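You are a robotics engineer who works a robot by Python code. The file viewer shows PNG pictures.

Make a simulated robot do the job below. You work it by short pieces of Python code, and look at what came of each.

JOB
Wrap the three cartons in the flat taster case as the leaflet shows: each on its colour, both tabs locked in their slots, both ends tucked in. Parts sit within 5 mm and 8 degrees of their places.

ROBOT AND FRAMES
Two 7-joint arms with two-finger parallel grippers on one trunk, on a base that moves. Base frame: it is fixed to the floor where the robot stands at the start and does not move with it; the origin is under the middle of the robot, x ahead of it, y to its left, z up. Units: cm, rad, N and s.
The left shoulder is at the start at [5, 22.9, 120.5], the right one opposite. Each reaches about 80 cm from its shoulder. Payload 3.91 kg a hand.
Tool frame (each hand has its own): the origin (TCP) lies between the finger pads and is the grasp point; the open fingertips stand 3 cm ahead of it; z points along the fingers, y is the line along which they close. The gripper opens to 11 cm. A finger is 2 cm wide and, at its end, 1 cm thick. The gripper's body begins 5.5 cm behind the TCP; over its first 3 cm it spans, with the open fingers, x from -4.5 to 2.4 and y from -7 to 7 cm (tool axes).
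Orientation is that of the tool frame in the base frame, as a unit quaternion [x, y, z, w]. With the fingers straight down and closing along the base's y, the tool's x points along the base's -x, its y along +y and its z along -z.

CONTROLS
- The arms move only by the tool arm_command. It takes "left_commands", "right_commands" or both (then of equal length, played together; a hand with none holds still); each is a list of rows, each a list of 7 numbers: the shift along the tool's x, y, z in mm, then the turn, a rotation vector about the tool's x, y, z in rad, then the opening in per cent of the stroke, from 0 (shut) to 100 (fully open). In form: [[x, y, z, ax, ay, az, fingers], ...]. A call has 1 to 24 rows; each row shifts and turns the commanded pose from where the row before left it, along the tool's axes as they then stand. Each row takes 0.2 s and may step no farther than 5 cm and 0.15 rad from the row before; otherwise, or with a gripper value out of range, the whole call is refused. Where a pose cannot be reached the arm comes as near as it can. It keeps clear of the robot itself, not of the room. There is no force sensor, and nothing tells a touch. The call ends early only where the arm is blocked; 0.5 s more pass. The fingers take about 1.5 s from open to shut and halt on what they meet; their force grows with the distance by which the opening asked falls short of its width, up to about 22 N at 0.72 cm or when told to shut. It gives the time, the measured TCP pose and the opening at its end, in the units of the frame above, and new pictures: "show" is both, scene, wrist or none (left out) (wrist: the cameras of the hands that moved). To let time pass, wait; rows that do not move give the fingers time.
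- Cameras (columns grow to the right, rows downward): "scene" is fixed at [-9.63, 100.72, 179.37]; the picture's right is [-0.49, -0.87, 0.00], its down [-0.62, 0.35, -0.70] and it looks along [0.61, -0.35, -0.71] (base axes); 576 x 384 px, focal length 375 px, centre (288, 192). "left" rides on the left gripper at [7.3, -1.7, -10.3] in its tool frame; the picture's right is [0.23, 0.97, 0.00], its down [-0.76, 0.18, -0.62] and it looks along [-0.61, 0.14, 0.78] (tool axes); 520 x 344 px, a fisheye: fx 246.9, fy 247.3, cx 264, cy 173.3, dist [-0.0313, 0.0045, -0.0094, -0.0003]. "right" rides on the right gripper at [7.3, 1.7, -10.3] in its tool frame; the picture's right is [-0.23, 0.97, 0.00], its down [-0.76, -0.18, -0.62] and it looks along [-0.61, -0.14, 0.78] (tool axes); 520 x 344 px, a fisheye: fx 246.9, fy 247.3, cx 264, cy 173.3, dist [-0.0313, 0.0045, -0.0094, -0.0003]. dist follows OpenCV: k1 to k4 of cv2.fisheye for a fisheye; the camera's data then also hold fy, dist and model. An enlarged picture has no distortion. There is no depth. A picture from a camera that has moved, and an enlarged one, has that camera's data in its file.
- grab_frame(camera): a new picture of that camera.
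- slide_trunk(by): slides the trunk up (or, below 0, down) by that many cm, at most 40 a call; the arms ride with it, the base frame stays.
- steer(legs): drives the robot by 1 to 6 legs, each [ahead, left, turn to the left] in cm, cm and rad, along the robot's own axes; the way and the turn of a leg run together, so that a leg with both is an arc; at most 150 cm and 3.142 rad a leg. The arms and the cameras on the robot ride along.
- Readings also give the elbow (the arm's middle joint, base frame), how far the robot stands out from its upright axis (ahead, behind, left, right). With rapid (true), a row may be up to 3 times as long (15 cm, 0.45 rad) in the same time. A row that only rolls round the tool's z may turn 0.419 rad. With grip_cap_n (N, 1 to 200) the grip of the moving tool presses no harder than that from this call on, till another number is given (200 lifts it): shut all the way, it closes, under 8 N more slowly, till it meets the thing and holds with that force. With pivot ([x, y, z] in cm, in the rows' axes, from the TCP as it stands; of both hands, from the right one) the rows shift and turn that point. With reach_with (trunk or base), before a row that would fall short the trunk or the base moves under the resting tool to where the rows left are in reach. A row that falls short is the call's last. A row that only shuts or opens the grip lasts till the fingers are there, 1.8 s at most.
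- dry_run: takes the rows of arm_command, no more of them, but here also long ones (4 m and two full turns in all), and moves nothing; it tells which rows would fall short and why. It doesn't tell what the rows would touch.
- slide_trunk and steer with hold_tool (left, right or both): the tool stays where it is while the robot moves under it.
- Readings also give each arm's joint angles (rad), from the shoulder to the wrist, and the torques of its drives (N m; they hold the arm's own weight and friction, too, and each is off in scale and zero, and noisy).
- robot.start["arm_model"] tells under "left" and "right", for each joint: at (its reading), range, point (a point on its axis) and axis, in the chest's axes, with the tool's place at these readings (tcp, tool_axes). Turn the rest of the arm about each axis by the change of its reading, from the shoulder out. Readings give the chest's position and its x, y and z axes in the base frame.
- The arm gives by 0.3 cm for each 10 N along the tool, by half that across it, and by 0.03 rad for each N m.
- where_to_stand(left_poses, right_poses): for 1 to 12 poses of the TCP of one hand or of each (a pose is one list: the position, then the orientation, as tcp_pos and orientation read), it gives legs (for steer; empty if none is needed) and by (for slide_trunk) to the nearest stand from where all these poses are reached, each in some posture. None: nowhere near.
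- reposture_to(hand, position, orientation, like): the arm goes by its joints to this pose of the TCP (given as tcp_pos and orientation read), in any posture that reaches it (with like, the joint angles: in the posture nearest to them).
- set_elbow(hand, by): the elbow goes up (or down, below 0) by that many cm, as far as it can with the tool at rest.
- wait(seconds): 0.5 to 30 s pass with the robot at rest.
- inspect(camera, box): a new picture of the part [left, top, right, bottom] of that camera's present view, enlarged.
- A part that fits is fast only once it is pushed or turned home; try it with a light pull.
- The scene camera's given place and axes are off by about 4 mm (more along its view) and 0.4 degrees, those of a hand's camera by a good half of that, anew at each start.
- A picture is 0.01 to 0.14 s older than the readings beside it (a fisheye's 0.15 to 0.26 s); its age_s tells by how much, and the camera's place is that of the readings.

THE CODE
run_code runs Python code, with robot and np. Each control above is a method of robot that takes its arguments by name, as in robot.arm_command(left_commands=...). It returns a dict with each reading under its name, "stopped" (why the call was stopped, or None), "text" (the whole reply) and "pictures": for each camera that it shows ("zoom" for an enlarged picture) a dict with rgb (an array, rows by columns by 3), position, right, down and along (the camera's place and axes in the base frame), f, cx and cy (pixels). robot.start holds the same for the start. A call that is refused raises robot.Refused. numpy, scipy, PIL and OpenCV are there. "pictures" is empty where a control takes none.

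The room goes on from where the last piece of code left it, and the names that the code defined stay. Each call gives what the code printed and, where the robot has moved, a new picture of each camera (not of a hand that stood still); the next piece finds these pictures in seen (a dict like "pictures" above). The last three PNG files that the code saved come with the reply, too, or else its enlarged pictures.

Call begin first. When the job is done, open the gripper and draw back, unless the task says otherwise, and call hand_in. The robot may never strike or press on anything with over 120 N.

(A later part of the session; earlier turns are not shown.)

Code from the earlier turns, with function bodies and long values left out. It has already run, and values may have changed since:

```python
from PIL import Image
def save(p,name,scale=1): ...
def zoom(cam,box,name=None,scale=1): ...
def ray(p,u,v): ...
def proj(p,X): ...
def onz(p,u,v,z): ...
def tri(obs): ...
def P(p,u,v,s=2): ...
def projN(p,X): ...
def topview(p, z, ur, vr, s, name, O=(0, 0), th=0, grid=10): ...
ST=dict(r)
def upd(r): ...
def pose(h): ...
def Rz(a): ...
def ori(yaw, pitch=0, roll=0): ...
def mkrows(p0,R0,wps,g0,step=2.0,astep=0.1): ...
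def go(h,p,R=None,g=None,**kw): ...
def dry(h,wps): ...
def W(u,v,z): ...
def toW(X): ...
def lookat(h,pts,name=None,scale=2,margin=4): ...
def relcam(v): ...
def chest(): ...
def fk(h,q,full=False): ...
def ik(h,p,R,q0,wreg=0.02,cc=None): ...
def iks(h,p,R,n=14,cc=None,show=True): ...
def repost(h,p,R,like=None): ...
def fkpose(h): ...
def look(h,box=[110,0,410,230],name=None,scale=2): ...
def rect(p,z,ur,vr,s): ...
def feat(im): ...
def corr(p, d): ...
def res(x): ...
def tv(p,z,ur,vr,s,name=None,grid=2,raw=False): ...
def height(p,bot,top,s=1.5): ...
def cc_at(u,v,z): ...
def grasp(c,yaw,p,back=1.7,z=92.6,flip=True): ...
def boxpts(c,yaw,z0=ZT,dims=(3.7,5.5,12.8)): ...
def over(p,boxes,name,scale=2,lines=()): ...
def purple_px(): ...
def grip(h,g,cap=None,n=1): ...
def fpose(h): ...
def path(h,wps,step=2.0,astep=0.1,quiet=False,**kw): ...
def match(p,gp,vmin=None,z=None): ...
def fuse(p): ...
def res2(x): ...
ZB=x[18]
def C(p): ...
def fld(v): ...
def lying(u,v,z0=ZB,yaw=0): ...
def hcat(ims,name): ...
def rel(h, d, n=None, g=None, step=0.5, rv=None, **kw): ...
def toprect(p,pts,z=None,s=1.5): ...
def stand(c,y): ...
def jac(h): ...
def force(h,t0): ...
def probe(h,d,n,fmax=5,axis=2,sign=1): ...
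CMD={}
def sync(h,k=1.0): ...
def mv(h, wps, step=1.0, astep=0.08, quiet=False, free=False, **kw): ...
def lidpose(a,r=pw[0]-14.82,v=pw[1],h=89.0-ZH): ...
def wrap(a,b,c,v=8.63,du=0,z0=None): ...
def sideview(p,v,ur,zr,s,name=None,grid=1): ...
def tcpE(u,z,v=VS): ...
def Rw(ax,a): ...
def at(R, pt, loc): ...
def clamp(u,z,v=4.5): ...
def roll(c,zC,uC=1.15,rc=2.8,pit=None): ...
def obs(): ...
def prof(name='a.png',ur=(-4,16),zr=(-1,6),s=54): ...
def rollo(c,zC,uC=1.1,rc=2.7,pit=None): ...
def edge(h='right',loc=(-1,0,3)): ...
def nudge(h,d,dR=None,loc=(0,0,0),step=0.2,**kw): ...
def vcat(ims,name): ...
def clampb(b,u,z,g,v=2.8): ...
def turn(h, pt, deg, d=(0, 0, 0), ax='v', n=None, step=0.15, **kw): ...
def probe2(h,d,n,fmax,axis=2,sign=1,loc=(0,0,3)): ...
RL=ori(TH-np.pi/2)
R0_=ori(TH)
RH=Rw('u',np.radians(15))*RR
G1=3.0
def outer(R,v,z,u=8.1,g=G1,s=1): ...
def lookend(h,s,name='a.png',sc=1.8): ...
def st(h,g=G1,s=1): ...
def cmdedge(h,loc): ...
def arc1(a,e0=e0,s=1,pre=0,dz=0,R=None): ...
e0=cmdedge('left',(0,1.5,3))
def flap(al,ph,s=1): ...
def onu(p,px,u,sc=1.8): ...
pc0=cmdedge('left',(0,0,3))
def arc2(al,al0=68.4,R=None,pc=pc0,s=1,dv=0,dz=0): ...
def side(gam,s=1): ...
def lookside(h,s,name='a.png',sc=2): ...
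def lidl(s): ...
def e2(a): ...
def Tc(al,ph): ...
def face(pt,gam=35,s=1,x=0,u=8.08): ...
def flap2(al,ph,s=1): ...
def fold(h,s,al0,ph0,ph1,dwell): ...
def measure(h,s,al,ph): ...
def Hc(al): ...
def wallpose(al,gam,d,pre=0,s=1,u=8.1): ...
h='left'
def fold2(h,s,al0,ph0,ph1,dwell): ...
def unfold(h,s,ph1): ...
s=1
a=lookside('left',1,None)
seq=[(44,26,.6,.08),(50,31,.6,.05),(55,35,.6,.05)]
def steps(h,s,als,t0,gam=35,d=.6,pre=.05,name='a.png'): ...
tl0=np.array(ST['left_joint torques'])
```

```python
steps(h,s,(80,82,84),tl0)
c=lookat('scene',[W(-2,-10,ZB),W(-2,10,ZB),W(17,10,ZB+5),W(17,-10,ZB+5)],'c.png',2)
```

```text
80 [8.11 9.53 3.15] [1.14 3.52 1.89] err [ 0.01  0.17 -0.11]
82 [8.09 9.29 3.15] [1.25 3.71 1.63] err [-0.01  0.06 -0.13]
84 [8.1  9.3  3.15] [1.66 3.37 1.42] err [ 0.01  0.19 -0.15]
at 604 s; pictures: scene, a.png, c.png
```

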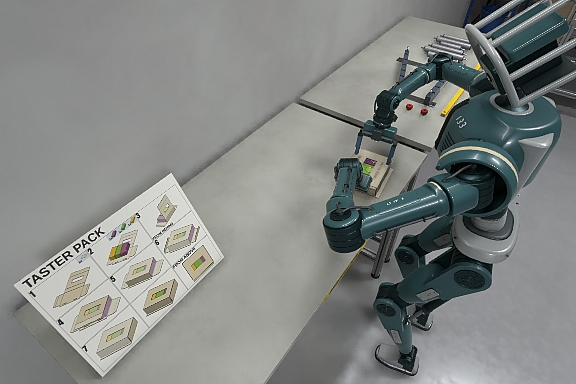

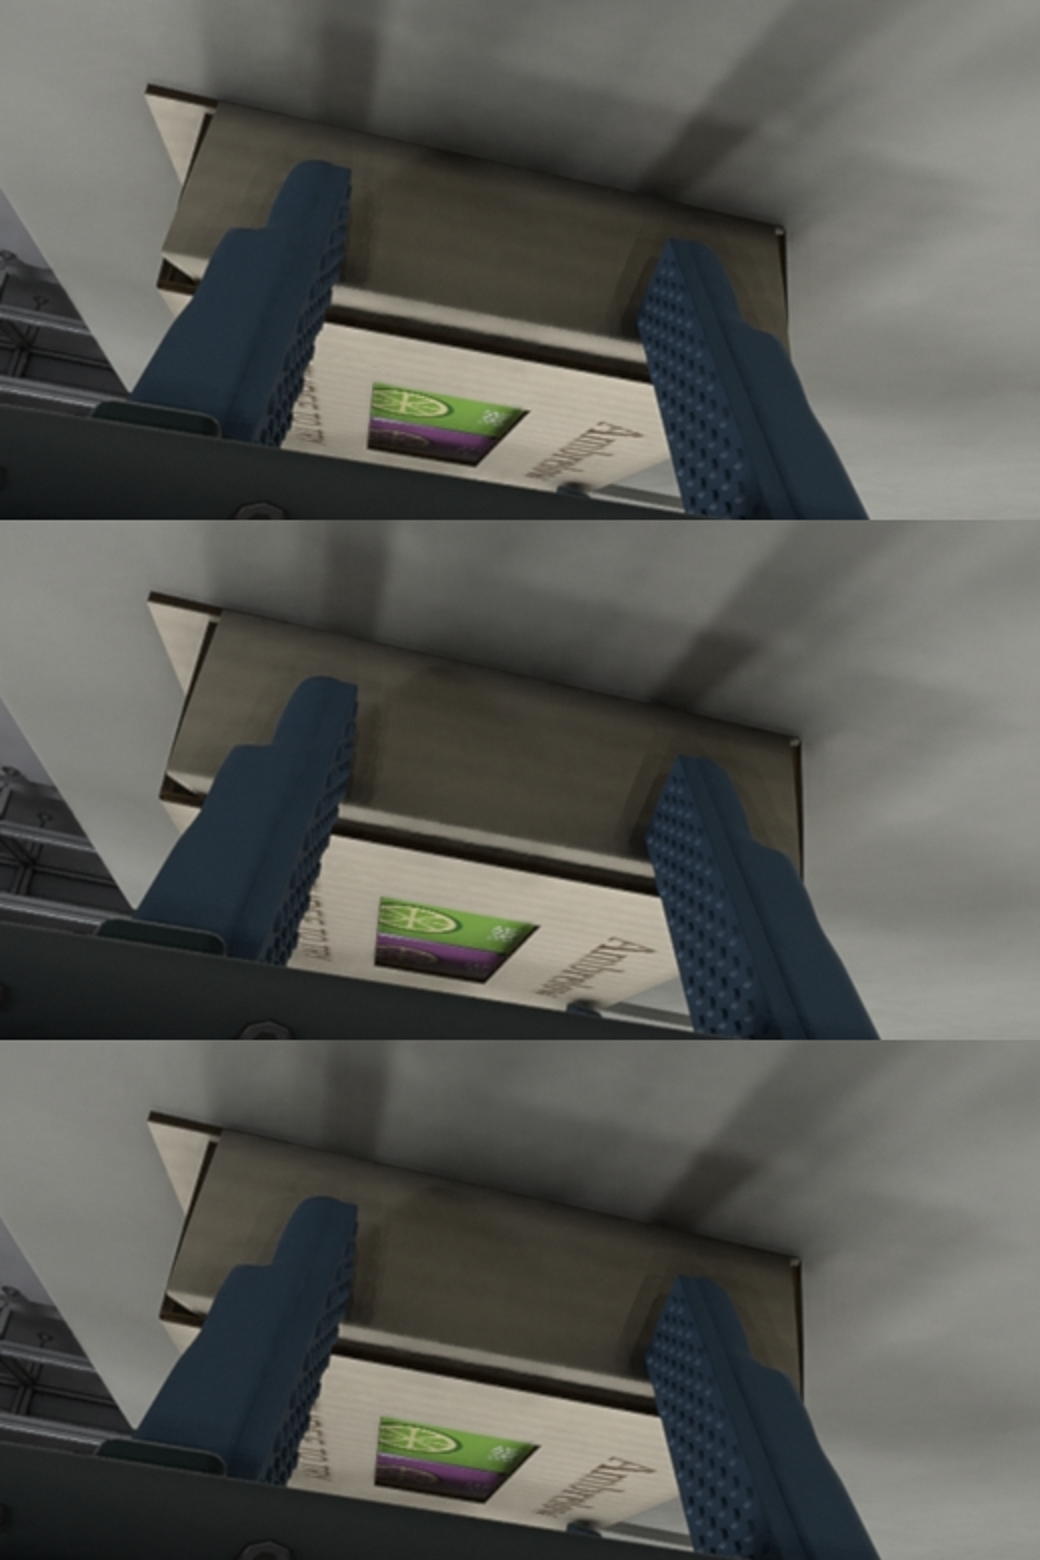

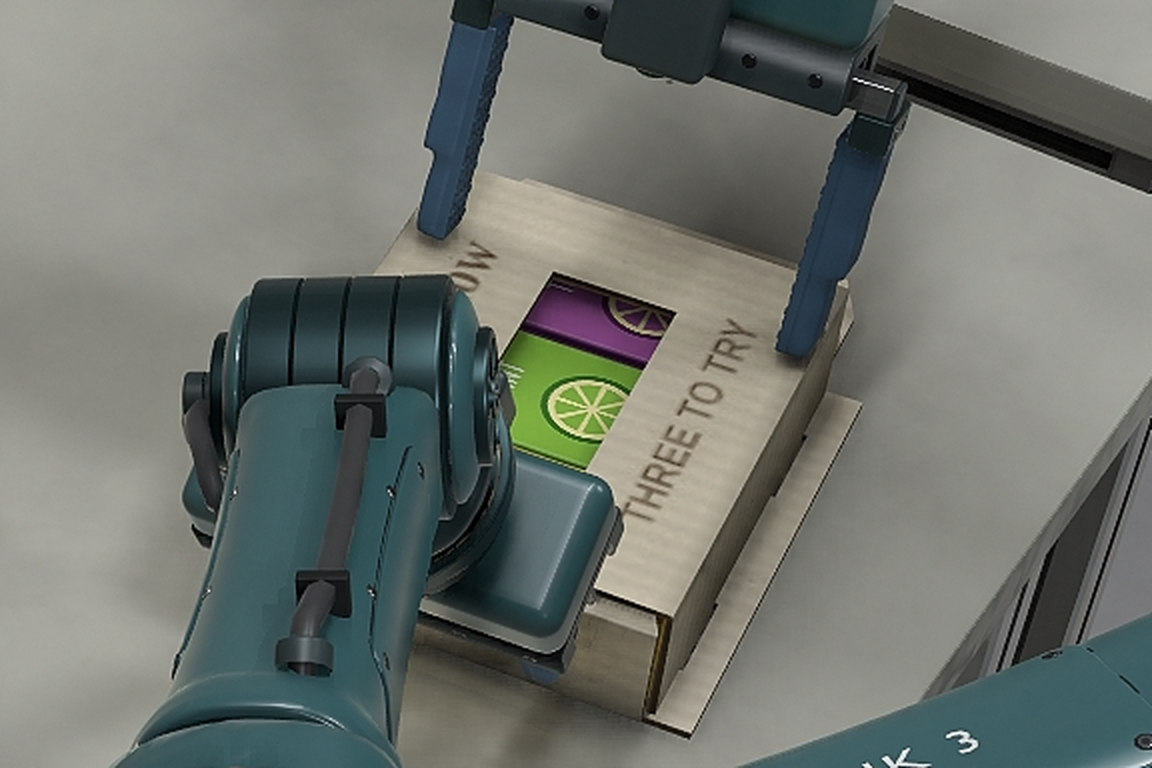

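```python
steps(h,s,(87,90,92.5),tl0)
c=lookat('scene',[W(-2,-10,ZB),W(-2,10,ZB),W(17,10,ZB+5),W(17,-10,ZB+5)],'c.png',2)
```

```text
87 [8.11 9.08 3.17] [1.78 3.42 1.54] err [ 0.01  0.16 -0.15]
90 [8.18 8.97 3.17] [1.05 4.73 2.57] err [ 0.08  0.23 -0.16]
92.5 [8.18 8.93 3.21] [0.87 8.02 2.73] err [ 0.08  0.34 -0.11]
at 608 s; pictures: scene, left, a.png, c.png
```

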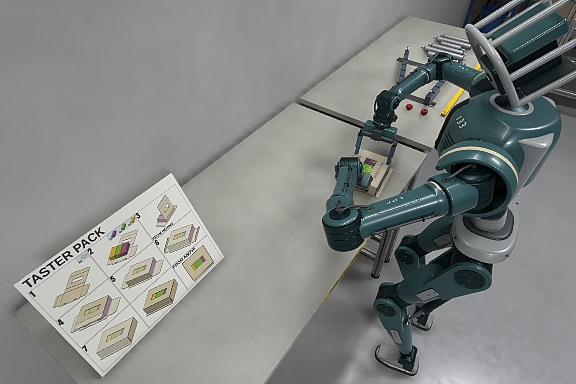

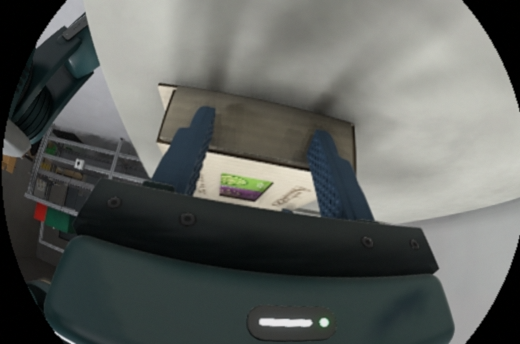

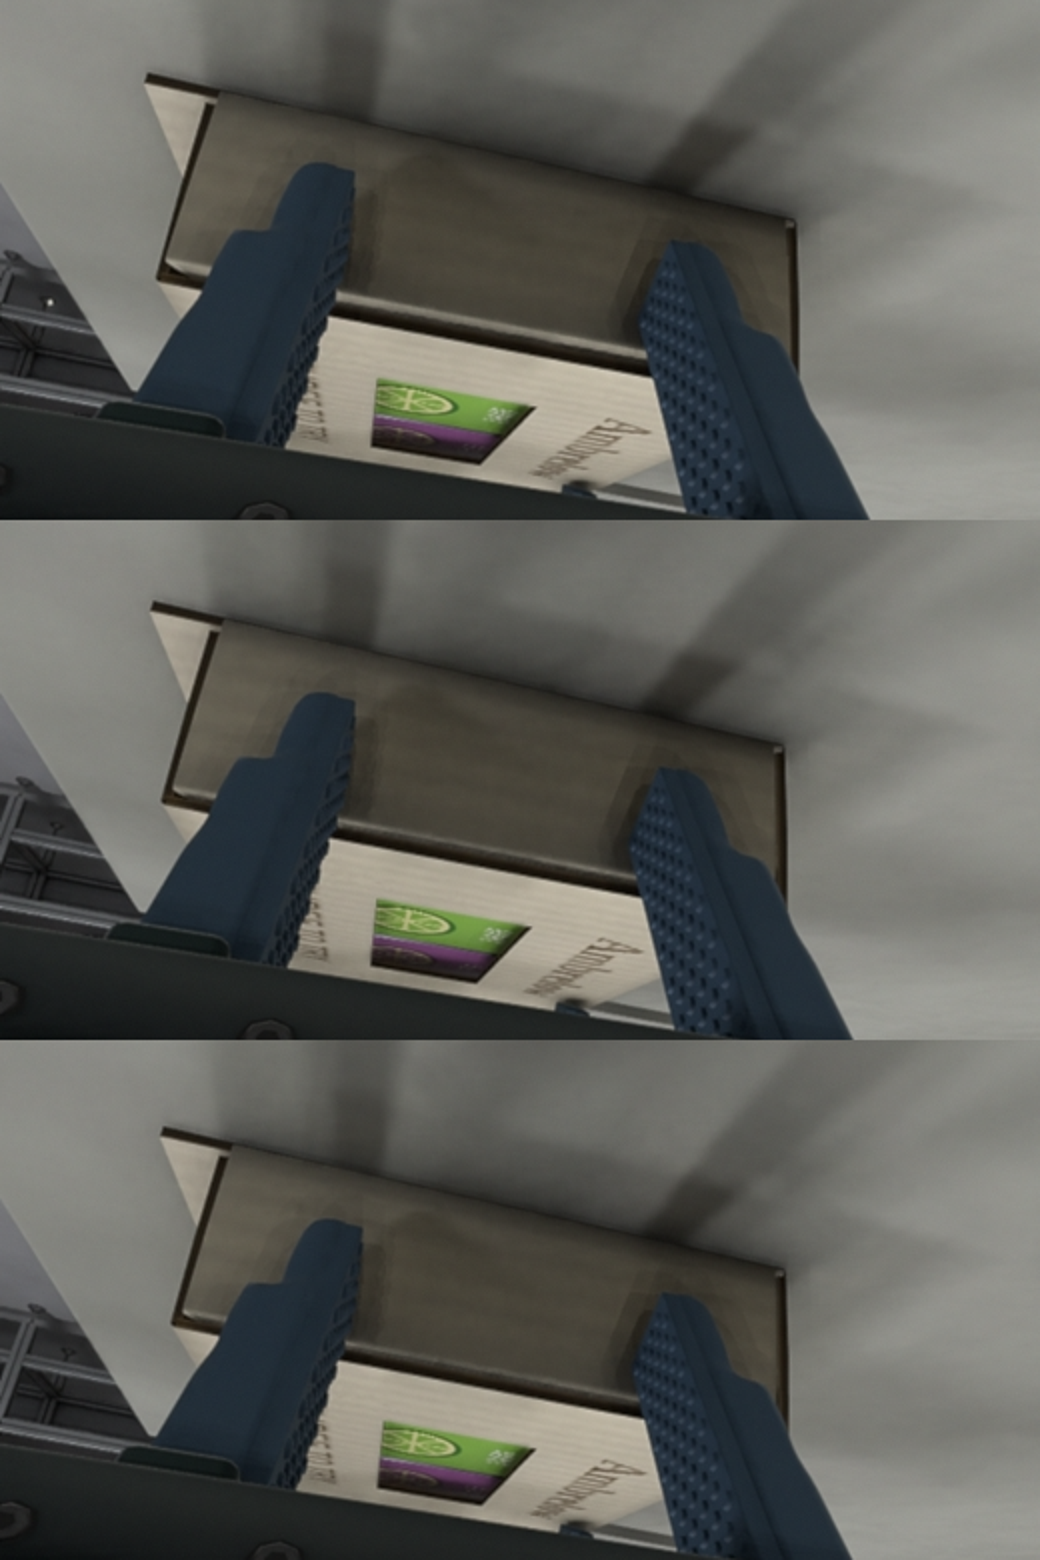

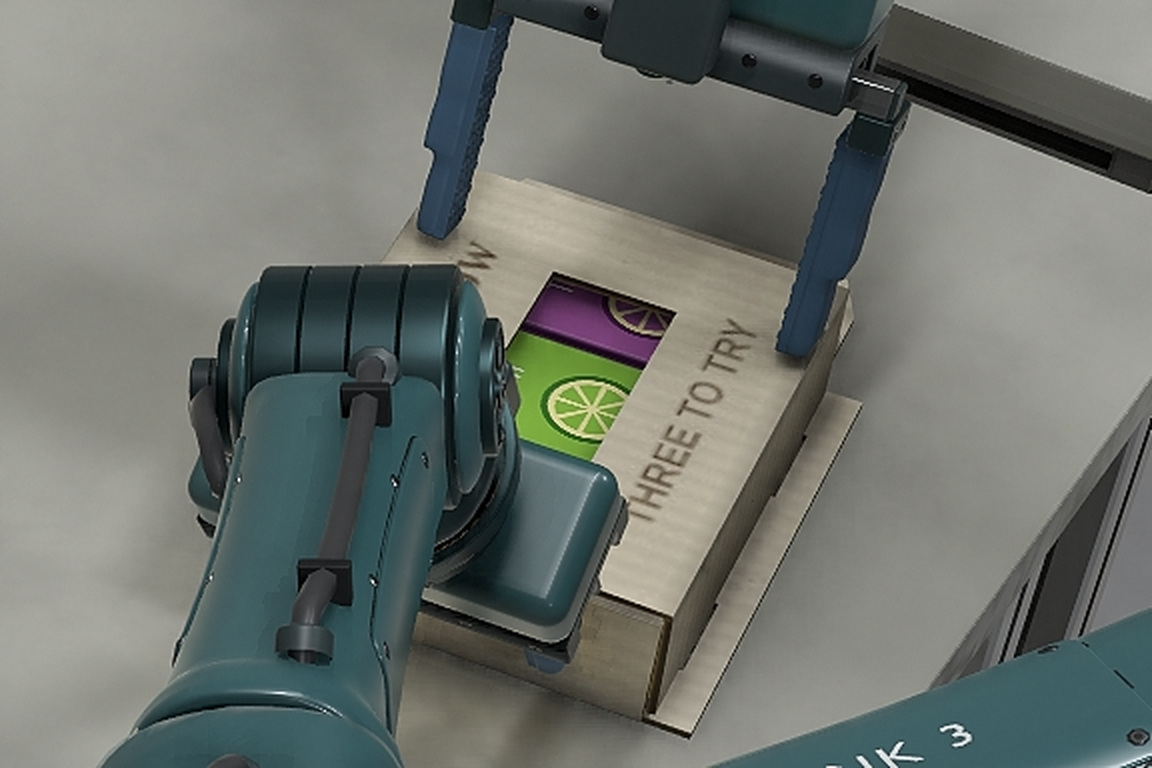

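```python
ims=[]
for i in range(5):
    nudge(h,(0,-0.1,0),quiet=True);upd(robot.wait(seconds=0.5))
    F=force(h,tl0);print(i,edge(h,(-1,0,3)),F,'err',toW(fpose(h)[0])-toW(CMD[h][0]))
    if F[1]>15: break
a=lookside(h,s,'a.png')
c=lookat('scene',[W(-2,-10,ZB),W(-2,10,ZB),W(17,10,ZB+5),W(17,-10,ZB+5)],'c.png',2)
```

```text
0 [8.19 8.85 3.23] [-0.09 10.39  2.8 ] err [ 0.09  0.35 -0.09]
1 [8.16 8.83 3.18] [-0.24 14.33  3.31] err [ 0.06  0.43 -0.13]
2 [8.18 8.85 3.2 ] [-0.72 16.9   3.09] err [ 0.08  0.54 -0.1 ]
at 610 s; pictures: scene, a.png, c.png
```

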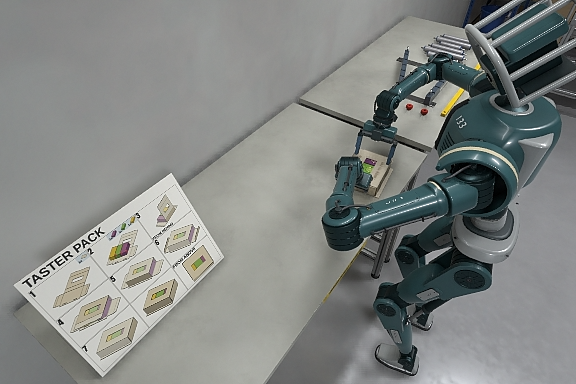

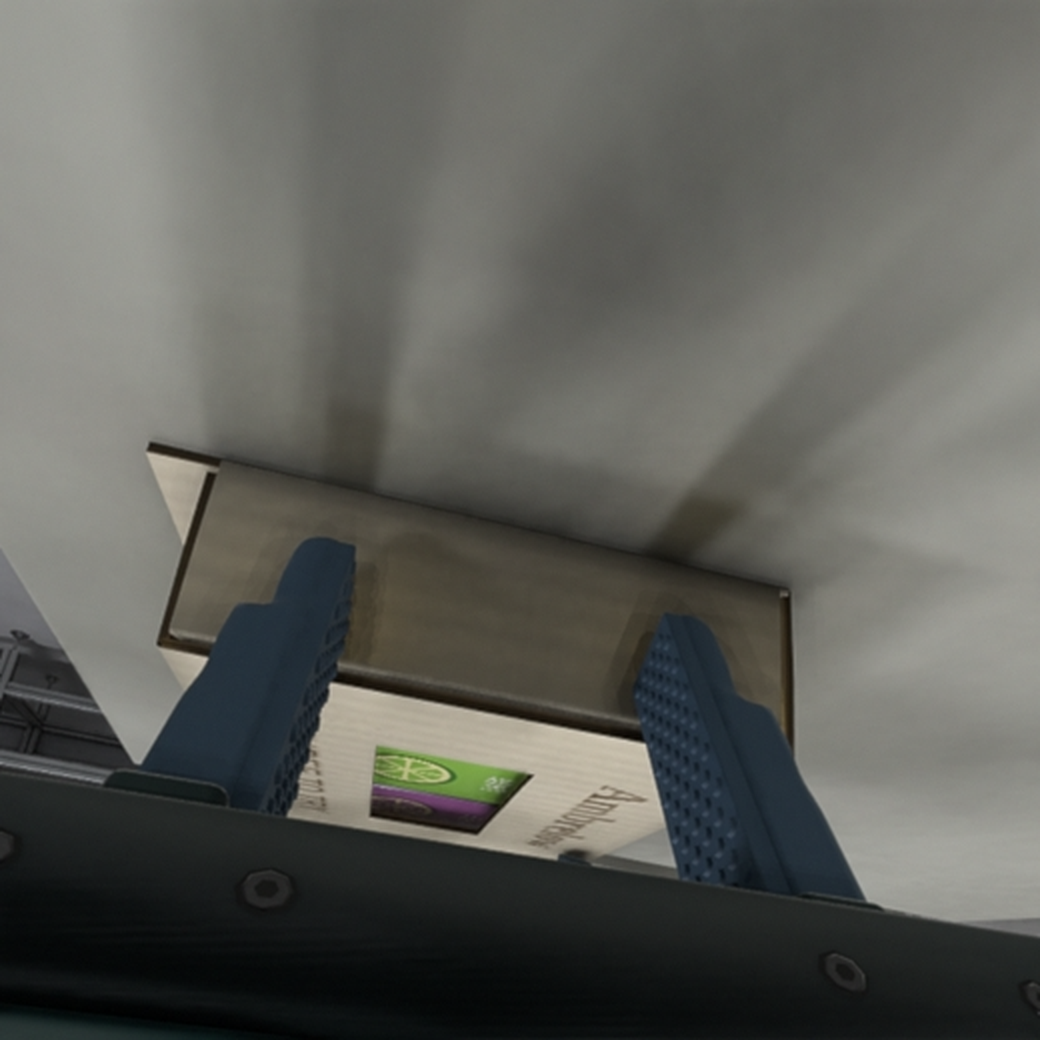

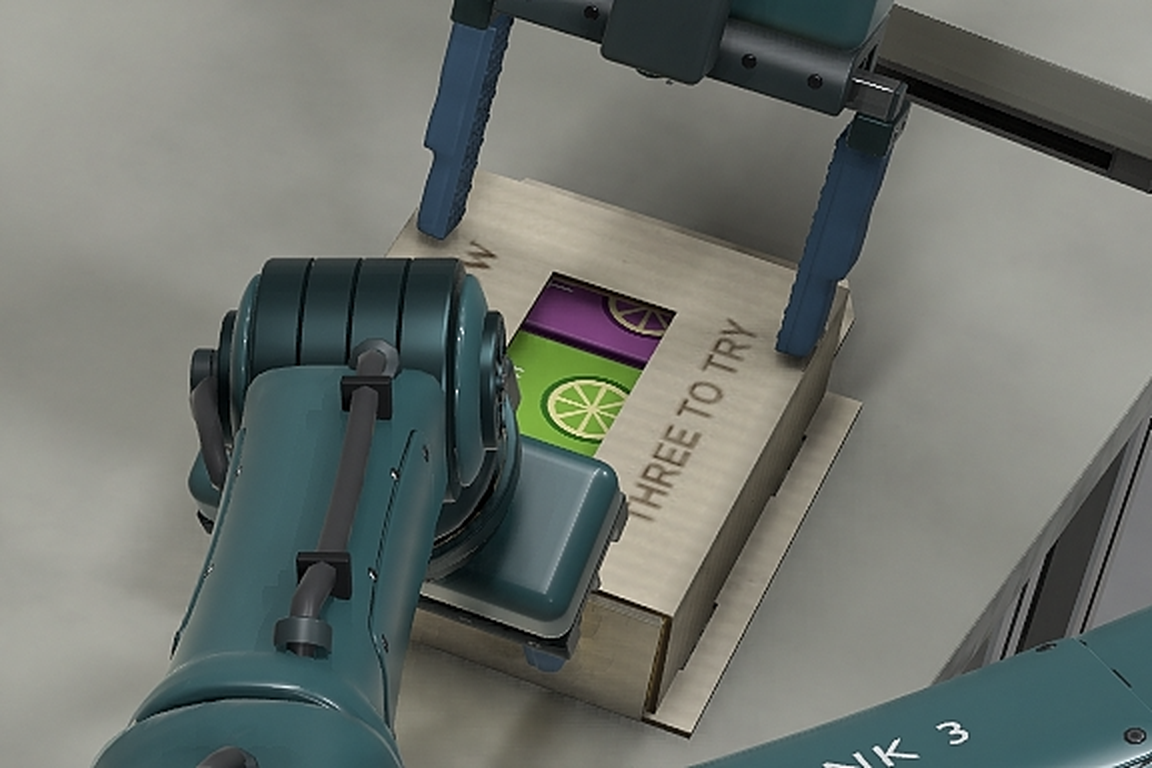

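```python
nudge(h,(0,0.12,0),quiet=True);upd(robot.wait(seconds=8));print(edge(h,(-1,0,3)),force(h,tl0))
a0=lookside(h,s,None)
for i in range(4):
    nudge(h,(0,0.2,0),quiet=True);print(i,edge(h,(-1,0,3)),force(h,tl0))
nudge(h,(0,1.0,0),step=0.3)
mv(h,[face((13,4),s=s)],step=0.8,free=True)
upd(robot.wait(seconds=1))
a=lookside(h,s,'a.png')
mv(h,[(W(8.08,s*19,96),side(15,s)),(W(6,s*12,96),R0_)],step=1.5,astep=0.14,free=True)
upd(robot.wait(seconds=0.6))
b=lookat(h,[W(0.,s*6,ZB+4.3),W(0.,s*11,ZB),W(6,s*11,ZB),W(6,s*6,ZB+4.3)],'b.png',1.8)
c=lookat('scene',[W(-2,-10,ZB),W(-2,10,ZB),W(17,10,ZB+5),W(17,-10,ZB+5)],'c.png',2)
```

```text
[8.18 8.82 3.18] [ 0.64 13.17  2.8 ]
0 [8.11 8.84 3.22] [1.   4.77 2.33]
1 [8.1  8.94 3.38] [ 2.14 -1.39  1.66]
2 [7.96 9.01 3.3 ] [ 3.19 -5.11  0.73]
3 [8.04 9.31 3.31] [ 2.36 -4.53  1.27]
left at [ 8.05 12.68 91.56] err [-0.05 -0.05 -0.05] rot [ 3.  3. -0.] gap 6.05
left at [ 8.08 14.62 92.65] err [ 0.   -0.1  -0.19] rot [ 2.  1. -0.] gap 6.05
left at [ 6.09 12.11 95.92] err [ 0.09  0.11 -0.08] rot [ 1. -1.  0.] gap 6.05
at 628 s; pictures: scene, left, a.png, b.png, c.png
```

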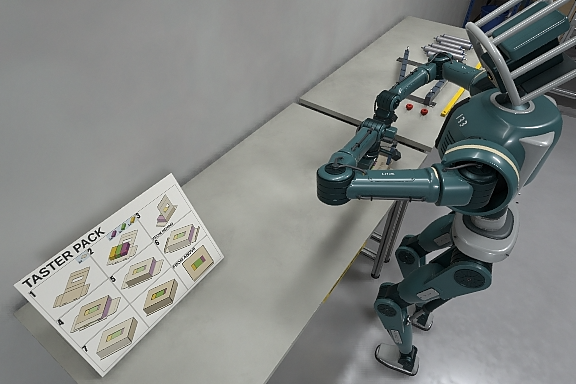

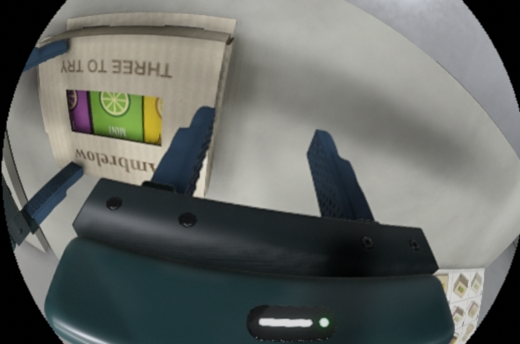

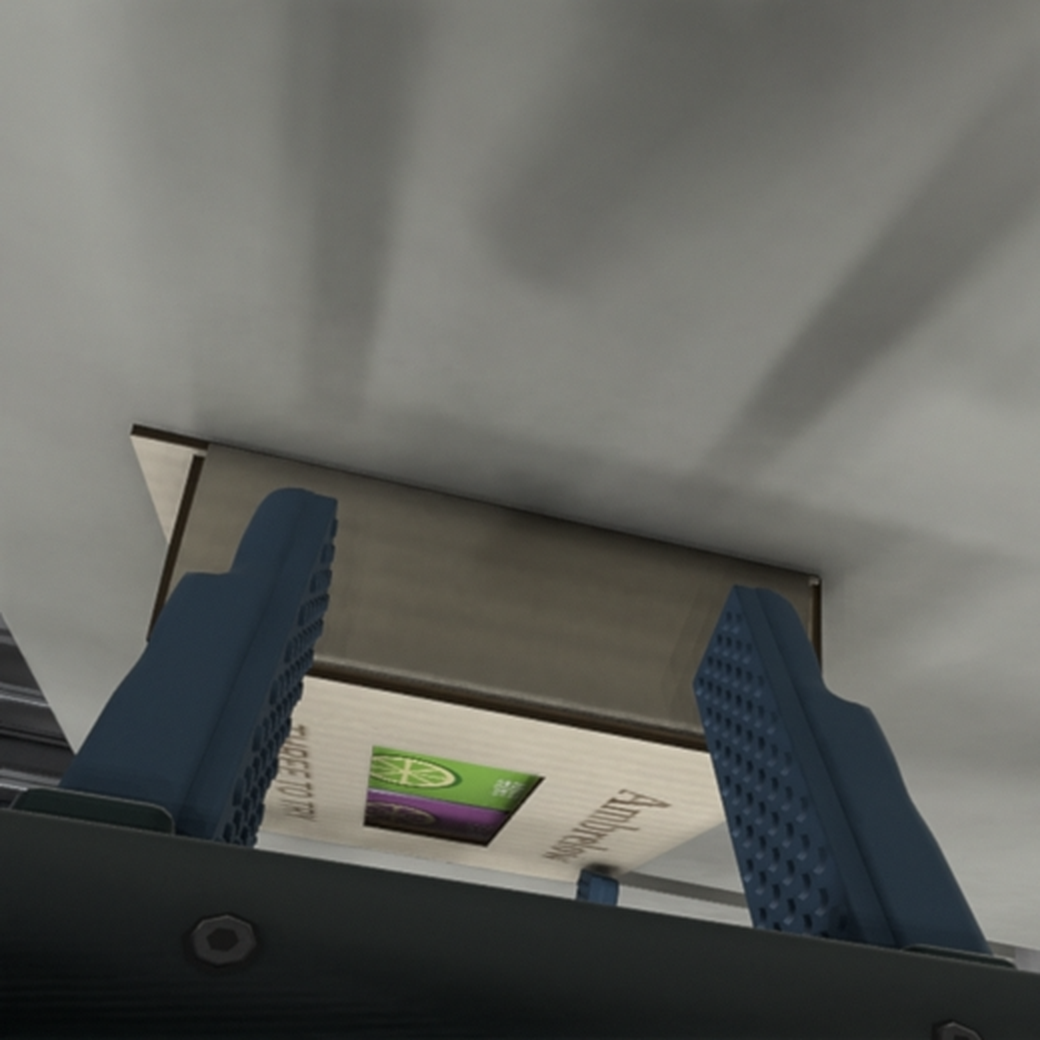

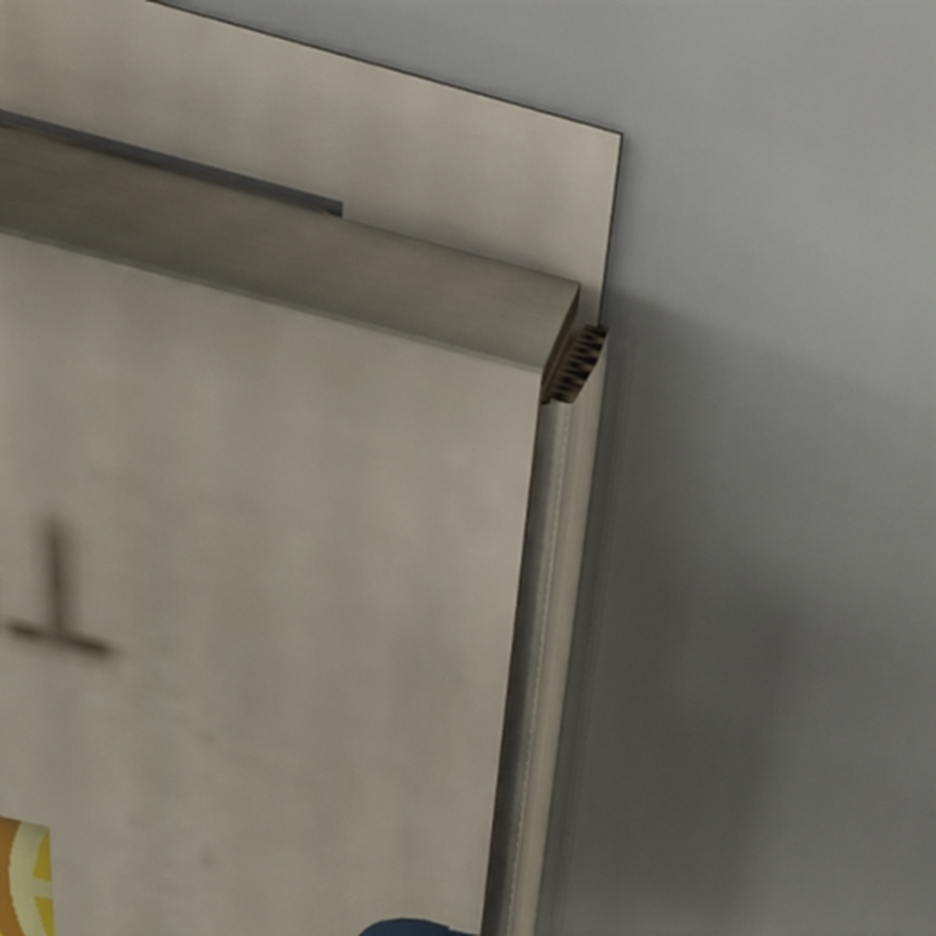

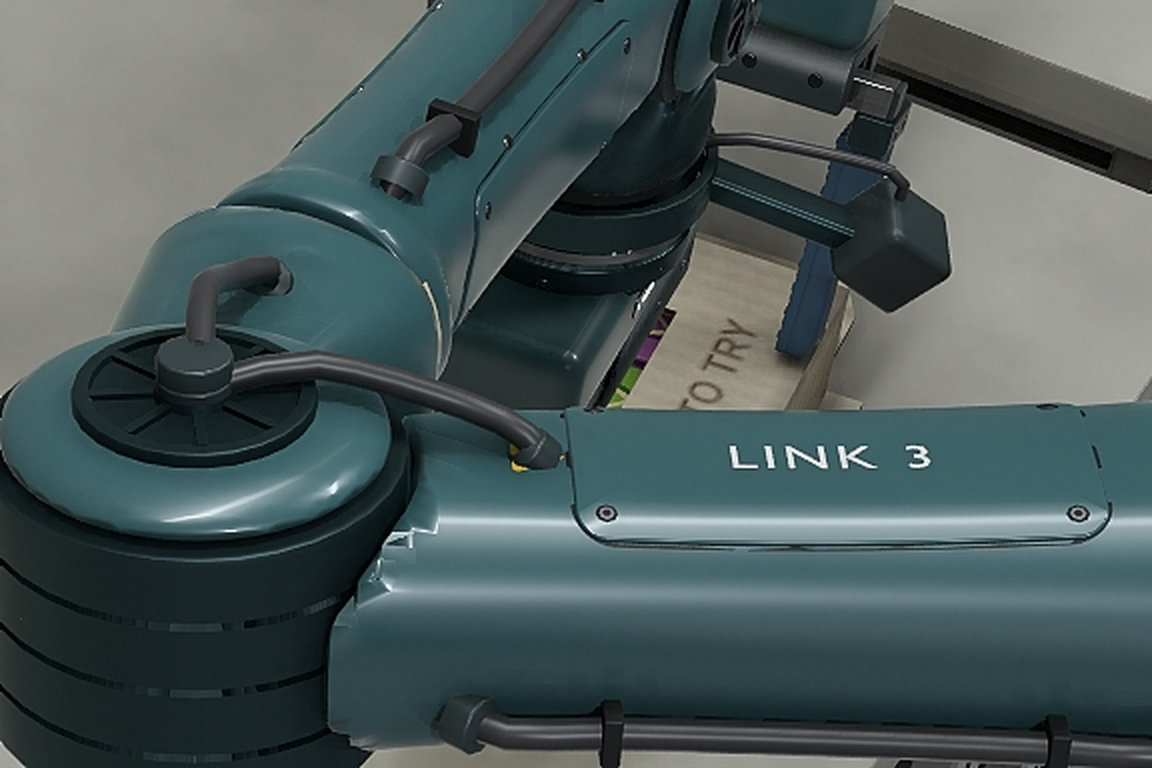

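```python
h='right'
nudge(h,(0,0,1.0),step=0.25,quiet=True);nudge(h,(0,0,2.5),step=0.6,free=True)
print(toW(CMD[h][0]))
print(e0,pc0,G1)
print(dry(h,[(W(8,-13,98),RH),(W(6,-13,96),R0_)]))
print(ST['right_joint angles'] if 'right_joint angles' in ST else [k for k in ST])
```

```text
right at [ 8.07 -5.57 96.17] err [ 0.05 -0.04  0.1 ] rot [-1. -1. -1.] gap 10.97
[ 8.05 -5.55 96.12]
[ 5.5  13.3  -0.42] [ 5.5 10.5  3.4] 3.0
every row is in reach
{'stopped': None, 'text': 'every row is in reach', 'every row is in reach': '', 'pictures': {}}
[1.347, 0.838, -1.539, 2.145, 1.445, -1.288, -0.29]
at 631 s; pictures: scene, right
```

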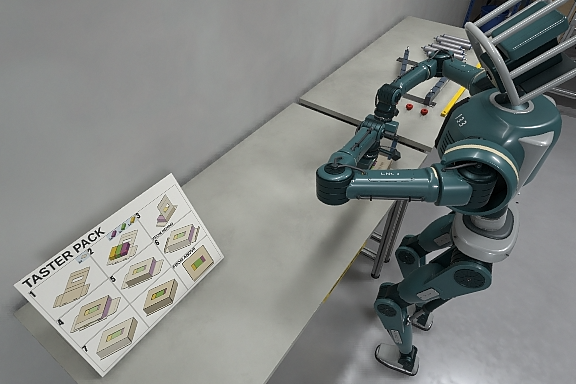

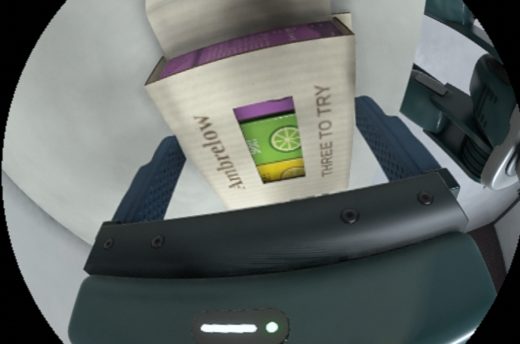

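```python
mv(h,[(W(8,-13,98),RH),(W(6,-13,96),R0_)],step=1.5,astep=0.14,free=True)
grip(h,55)
upd(robot.wait(seconds=0.8))
s=-1
b=lookat(h,[W(0,s*6,ZB+4.3),W(0,s*16,ZB),W(12,s*16,ZB),W(12,s*6,ZB+4.3)]);over(b,[],'b.png',1.8,[flap2(0,0,s),lidl(s),[W(0,s*5,ZB),W(0,s*8.65,ZB),W(14,s*8.65,ZB)]])
s=1
a=lookat('left',[W(0.,s*-6,ZB+4.3),W(0.,s*11,ZB),W(6,s*11,ZB),W(6,s*-6,ZB+4.3)],'a.png',2)
print(ST['right_joint angles'])
```

```text
right at [  5.81 -13.14  95.97] err [-0.19 -0.14 -0.03] rot [ 1.  2. -0.] gap 10.97
right gap 6.09 None
[1.408, 0.96, -1.552, 2.255, 1.429, -1.541, 1.279]
at 637 s; pictures: scene, right, b.png, a.png
```

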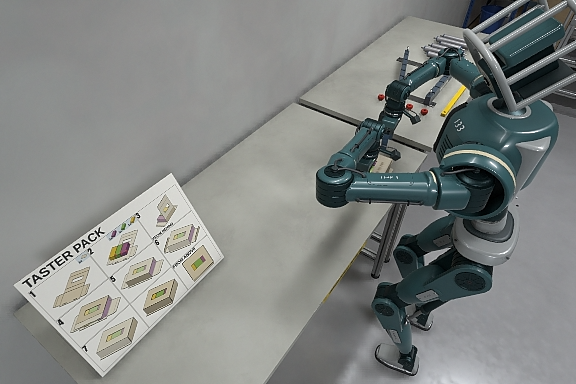

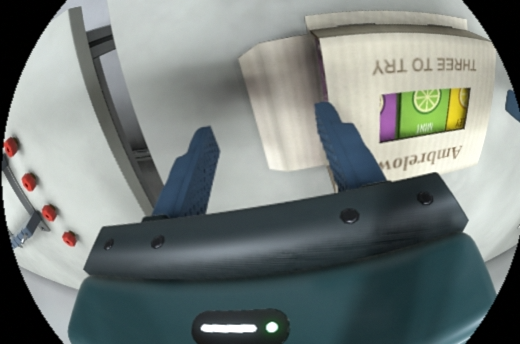

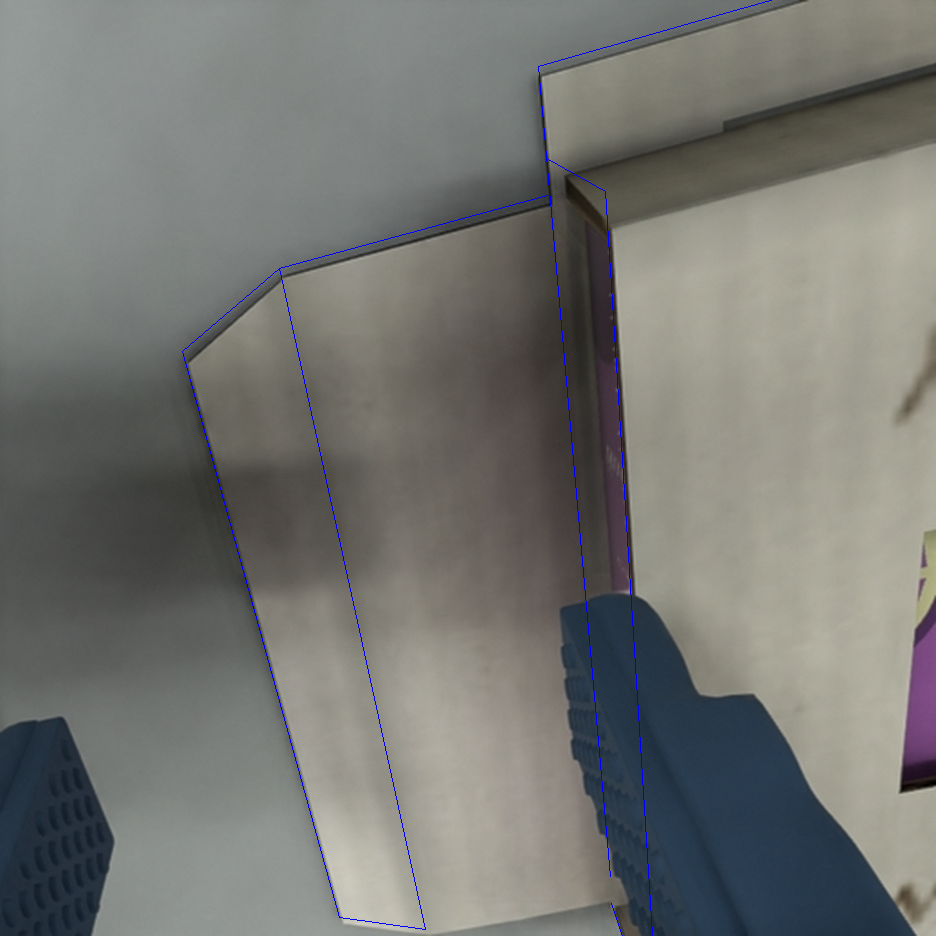

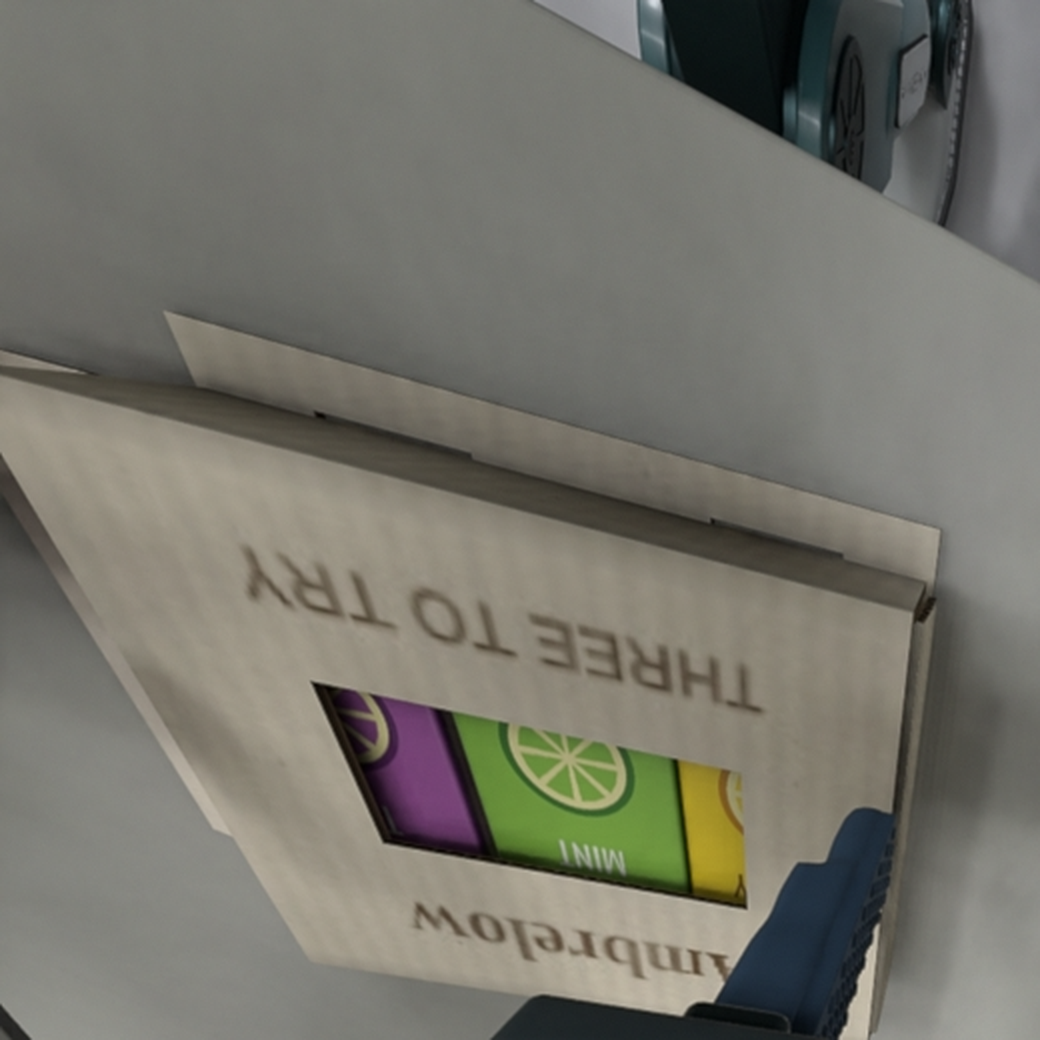

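```python
h='left'
LH=Rw('u',np.radians(-15))*RL
grip(h,100)
wps=[(W(8.05,12,98),LH),(at(LH,(8.05,5.0,7),[0,0,3]),LH),(at(LH,(8.05,5.0,4.9),[0,0,3]),LH)]
print(dry(h,wps)['text'])
mv(h,wps[:2],step=1.5,astep=0.14,free=True)
mv(h,wps[2:],step=0.6,free=True)
print(edge(h,(1,0,3)),edge(h,(-1,0,3)))
upd(robot.wait(seconds=0.5))
c=lookat('right',[W(-1,0,ZB+4),W(-1,10,ZB+4),W(16,10,ZB+9),W(16,0,ZB+4)],'c.png',2)
```

```text
left gap 10.99 None
every row is in reach
every row is in reach
left at [ 8.1   5.8  96.18] err [ 0.05  0.02 -0.1 ] rot [-1.  2.  1.] gap 10.99
left at [ 7.93  5.78 94.16] err [-0.12  0.01 -0.01] rot [-2.  2.  0.] gap 10.99
[7.93 5.97 4.63] [7.93 4.04 5.15]
at 645 s; pictures: scene, left, c.png
```

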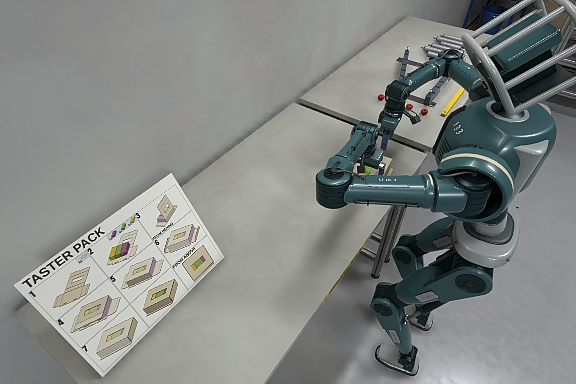

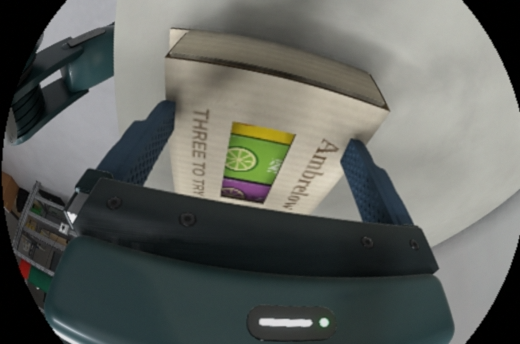

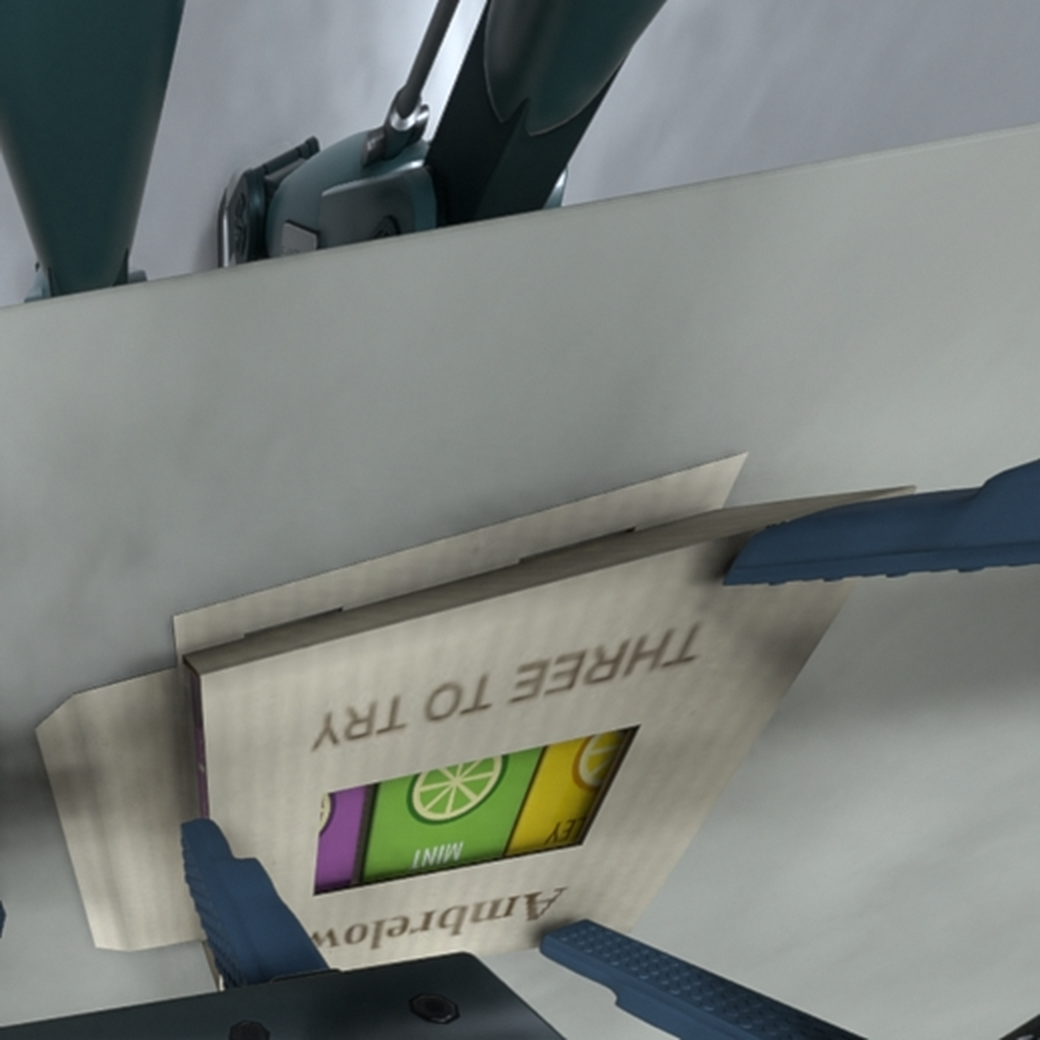

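```python
nudge(h,(0.22,0,0))
tL=np.array(ST['left_joint torques'])
probe2(h,(0,0,-0.15),10,14,loc=(1,0,3))
```

```text
left at [ 8.26  5.83 94.3 ] err [0.04 0.05 0.13] rot [-1.  1.  0.] gap 10.99
0 [8.15 5.87 4.65] err [-0.05 -0.09  0.16] F [0. 0. 0.]
1 [8.12 5.93 4.44] err [-0.08 -0.03  0.1 ] F [0.09 1.07 0.05]
2 [8.17 5.93 4.29] err [-0.04 -0.03  0.11] F [ 0.55 -0.66  1.23]
3 [8.14 5.95 4.22] err [-0.07 -0.02  0.18] F [ 0.29 -0.39  4.15]
4 [8.12 5.94 4.22] err [-0.09 -0.02  0.33] F [-0.19 -0.03  4.39]
5 [8.11 5.99 4.24] err [-0.11  0.03  0.5 ] F [-0.99  0.46  9.81]
6 [8.08 5.95 4.26] err [-0.14 -0.    0.67] F [-2.26 -0.1  13.67]
7 [8.1  5.98 4.26] err [-0.12  0.03  0.83] F [-1.84 -0.41 15.38]
at 649 s; pictures: scene, left
```

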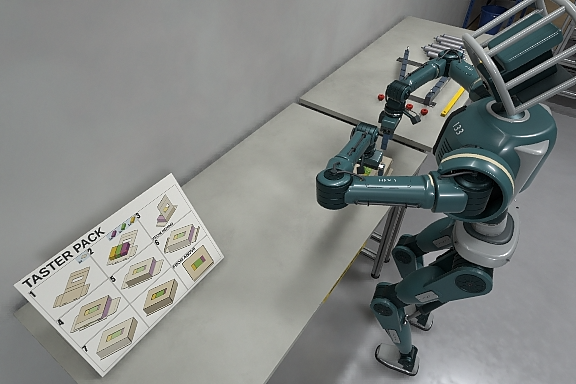

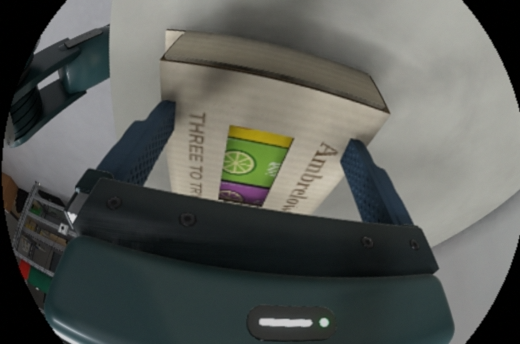

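```python
nudge('left',(0,0,-0.45),step=0.15);print(force('left',tL))
h='right';s=-1
RTr=Rw('u',np.radians(5))*R0_
grip(h,27.3)
mv(h,[outer(RTr,15.6,4,5.5,s=s),outer(RTr,15.2,0.6,5.5,s=s)],step=0.8,free=True)
t0=np.array(ST['right_joint torques']);st(h,s=s)
for z in (0.3,0.0,-0.15,-0.3,-0.42):
    mv(h,[outer(RTr,15.0,z,5.5,s=s)],step=0.15,quiet=True);st(h,s=s)
upd(robot.wait(seconds=0.5))
b=lookat(h,[W(0,s*8,ZB+2),W(0,s*17,ZB),W(8,s*17,ZB),W(8,s*8,ZB+2)]);over(b,[],'b.png',1.8,[flap2(0,0,s)])
```

```text
left at [ 8.12  5.79 93.8 ] err [-0.09  0.01  1.28] rot [-4. -6.  3.] gap 10.97
[-1.8   6.56 28.14]
right gap 2.98 None
right at [  5.49 -13.97  90.09] err [-0.01 -0.   -0.  ] rot [-4.  2. -0.] gap 2.98
[  5.49 -15.21   0.6 ] err [-0. -0. -0.] F [0. 0. 0.] gap 2.98
[  5.49 -14.87   0.35] err [-0.01  0.12  0.04] F [-0.71 -1.69  0.49] gap 2.98
[  5.6  -14.91   0.11] err [0.1  0.09 0.11] F [-1.5  -1.9   2.04] gap 2.98
[  5.44 -14.95  -0.02] err [-0.06  0.05  0.12] F [-0.48 -0.87  0.84] gap 2.98
[  5.58 -14.95  -0.26] err [0.09 0.05 0.03] F [-0.26 -1.49  0.38] gap 2.98
[  5.65 -14.99  -0.28] err [0.15 0.02 0.13] F [-1.5  -2.37  4.27] gap 2.98
at 658 s; pictures: scene, right, b.png
```

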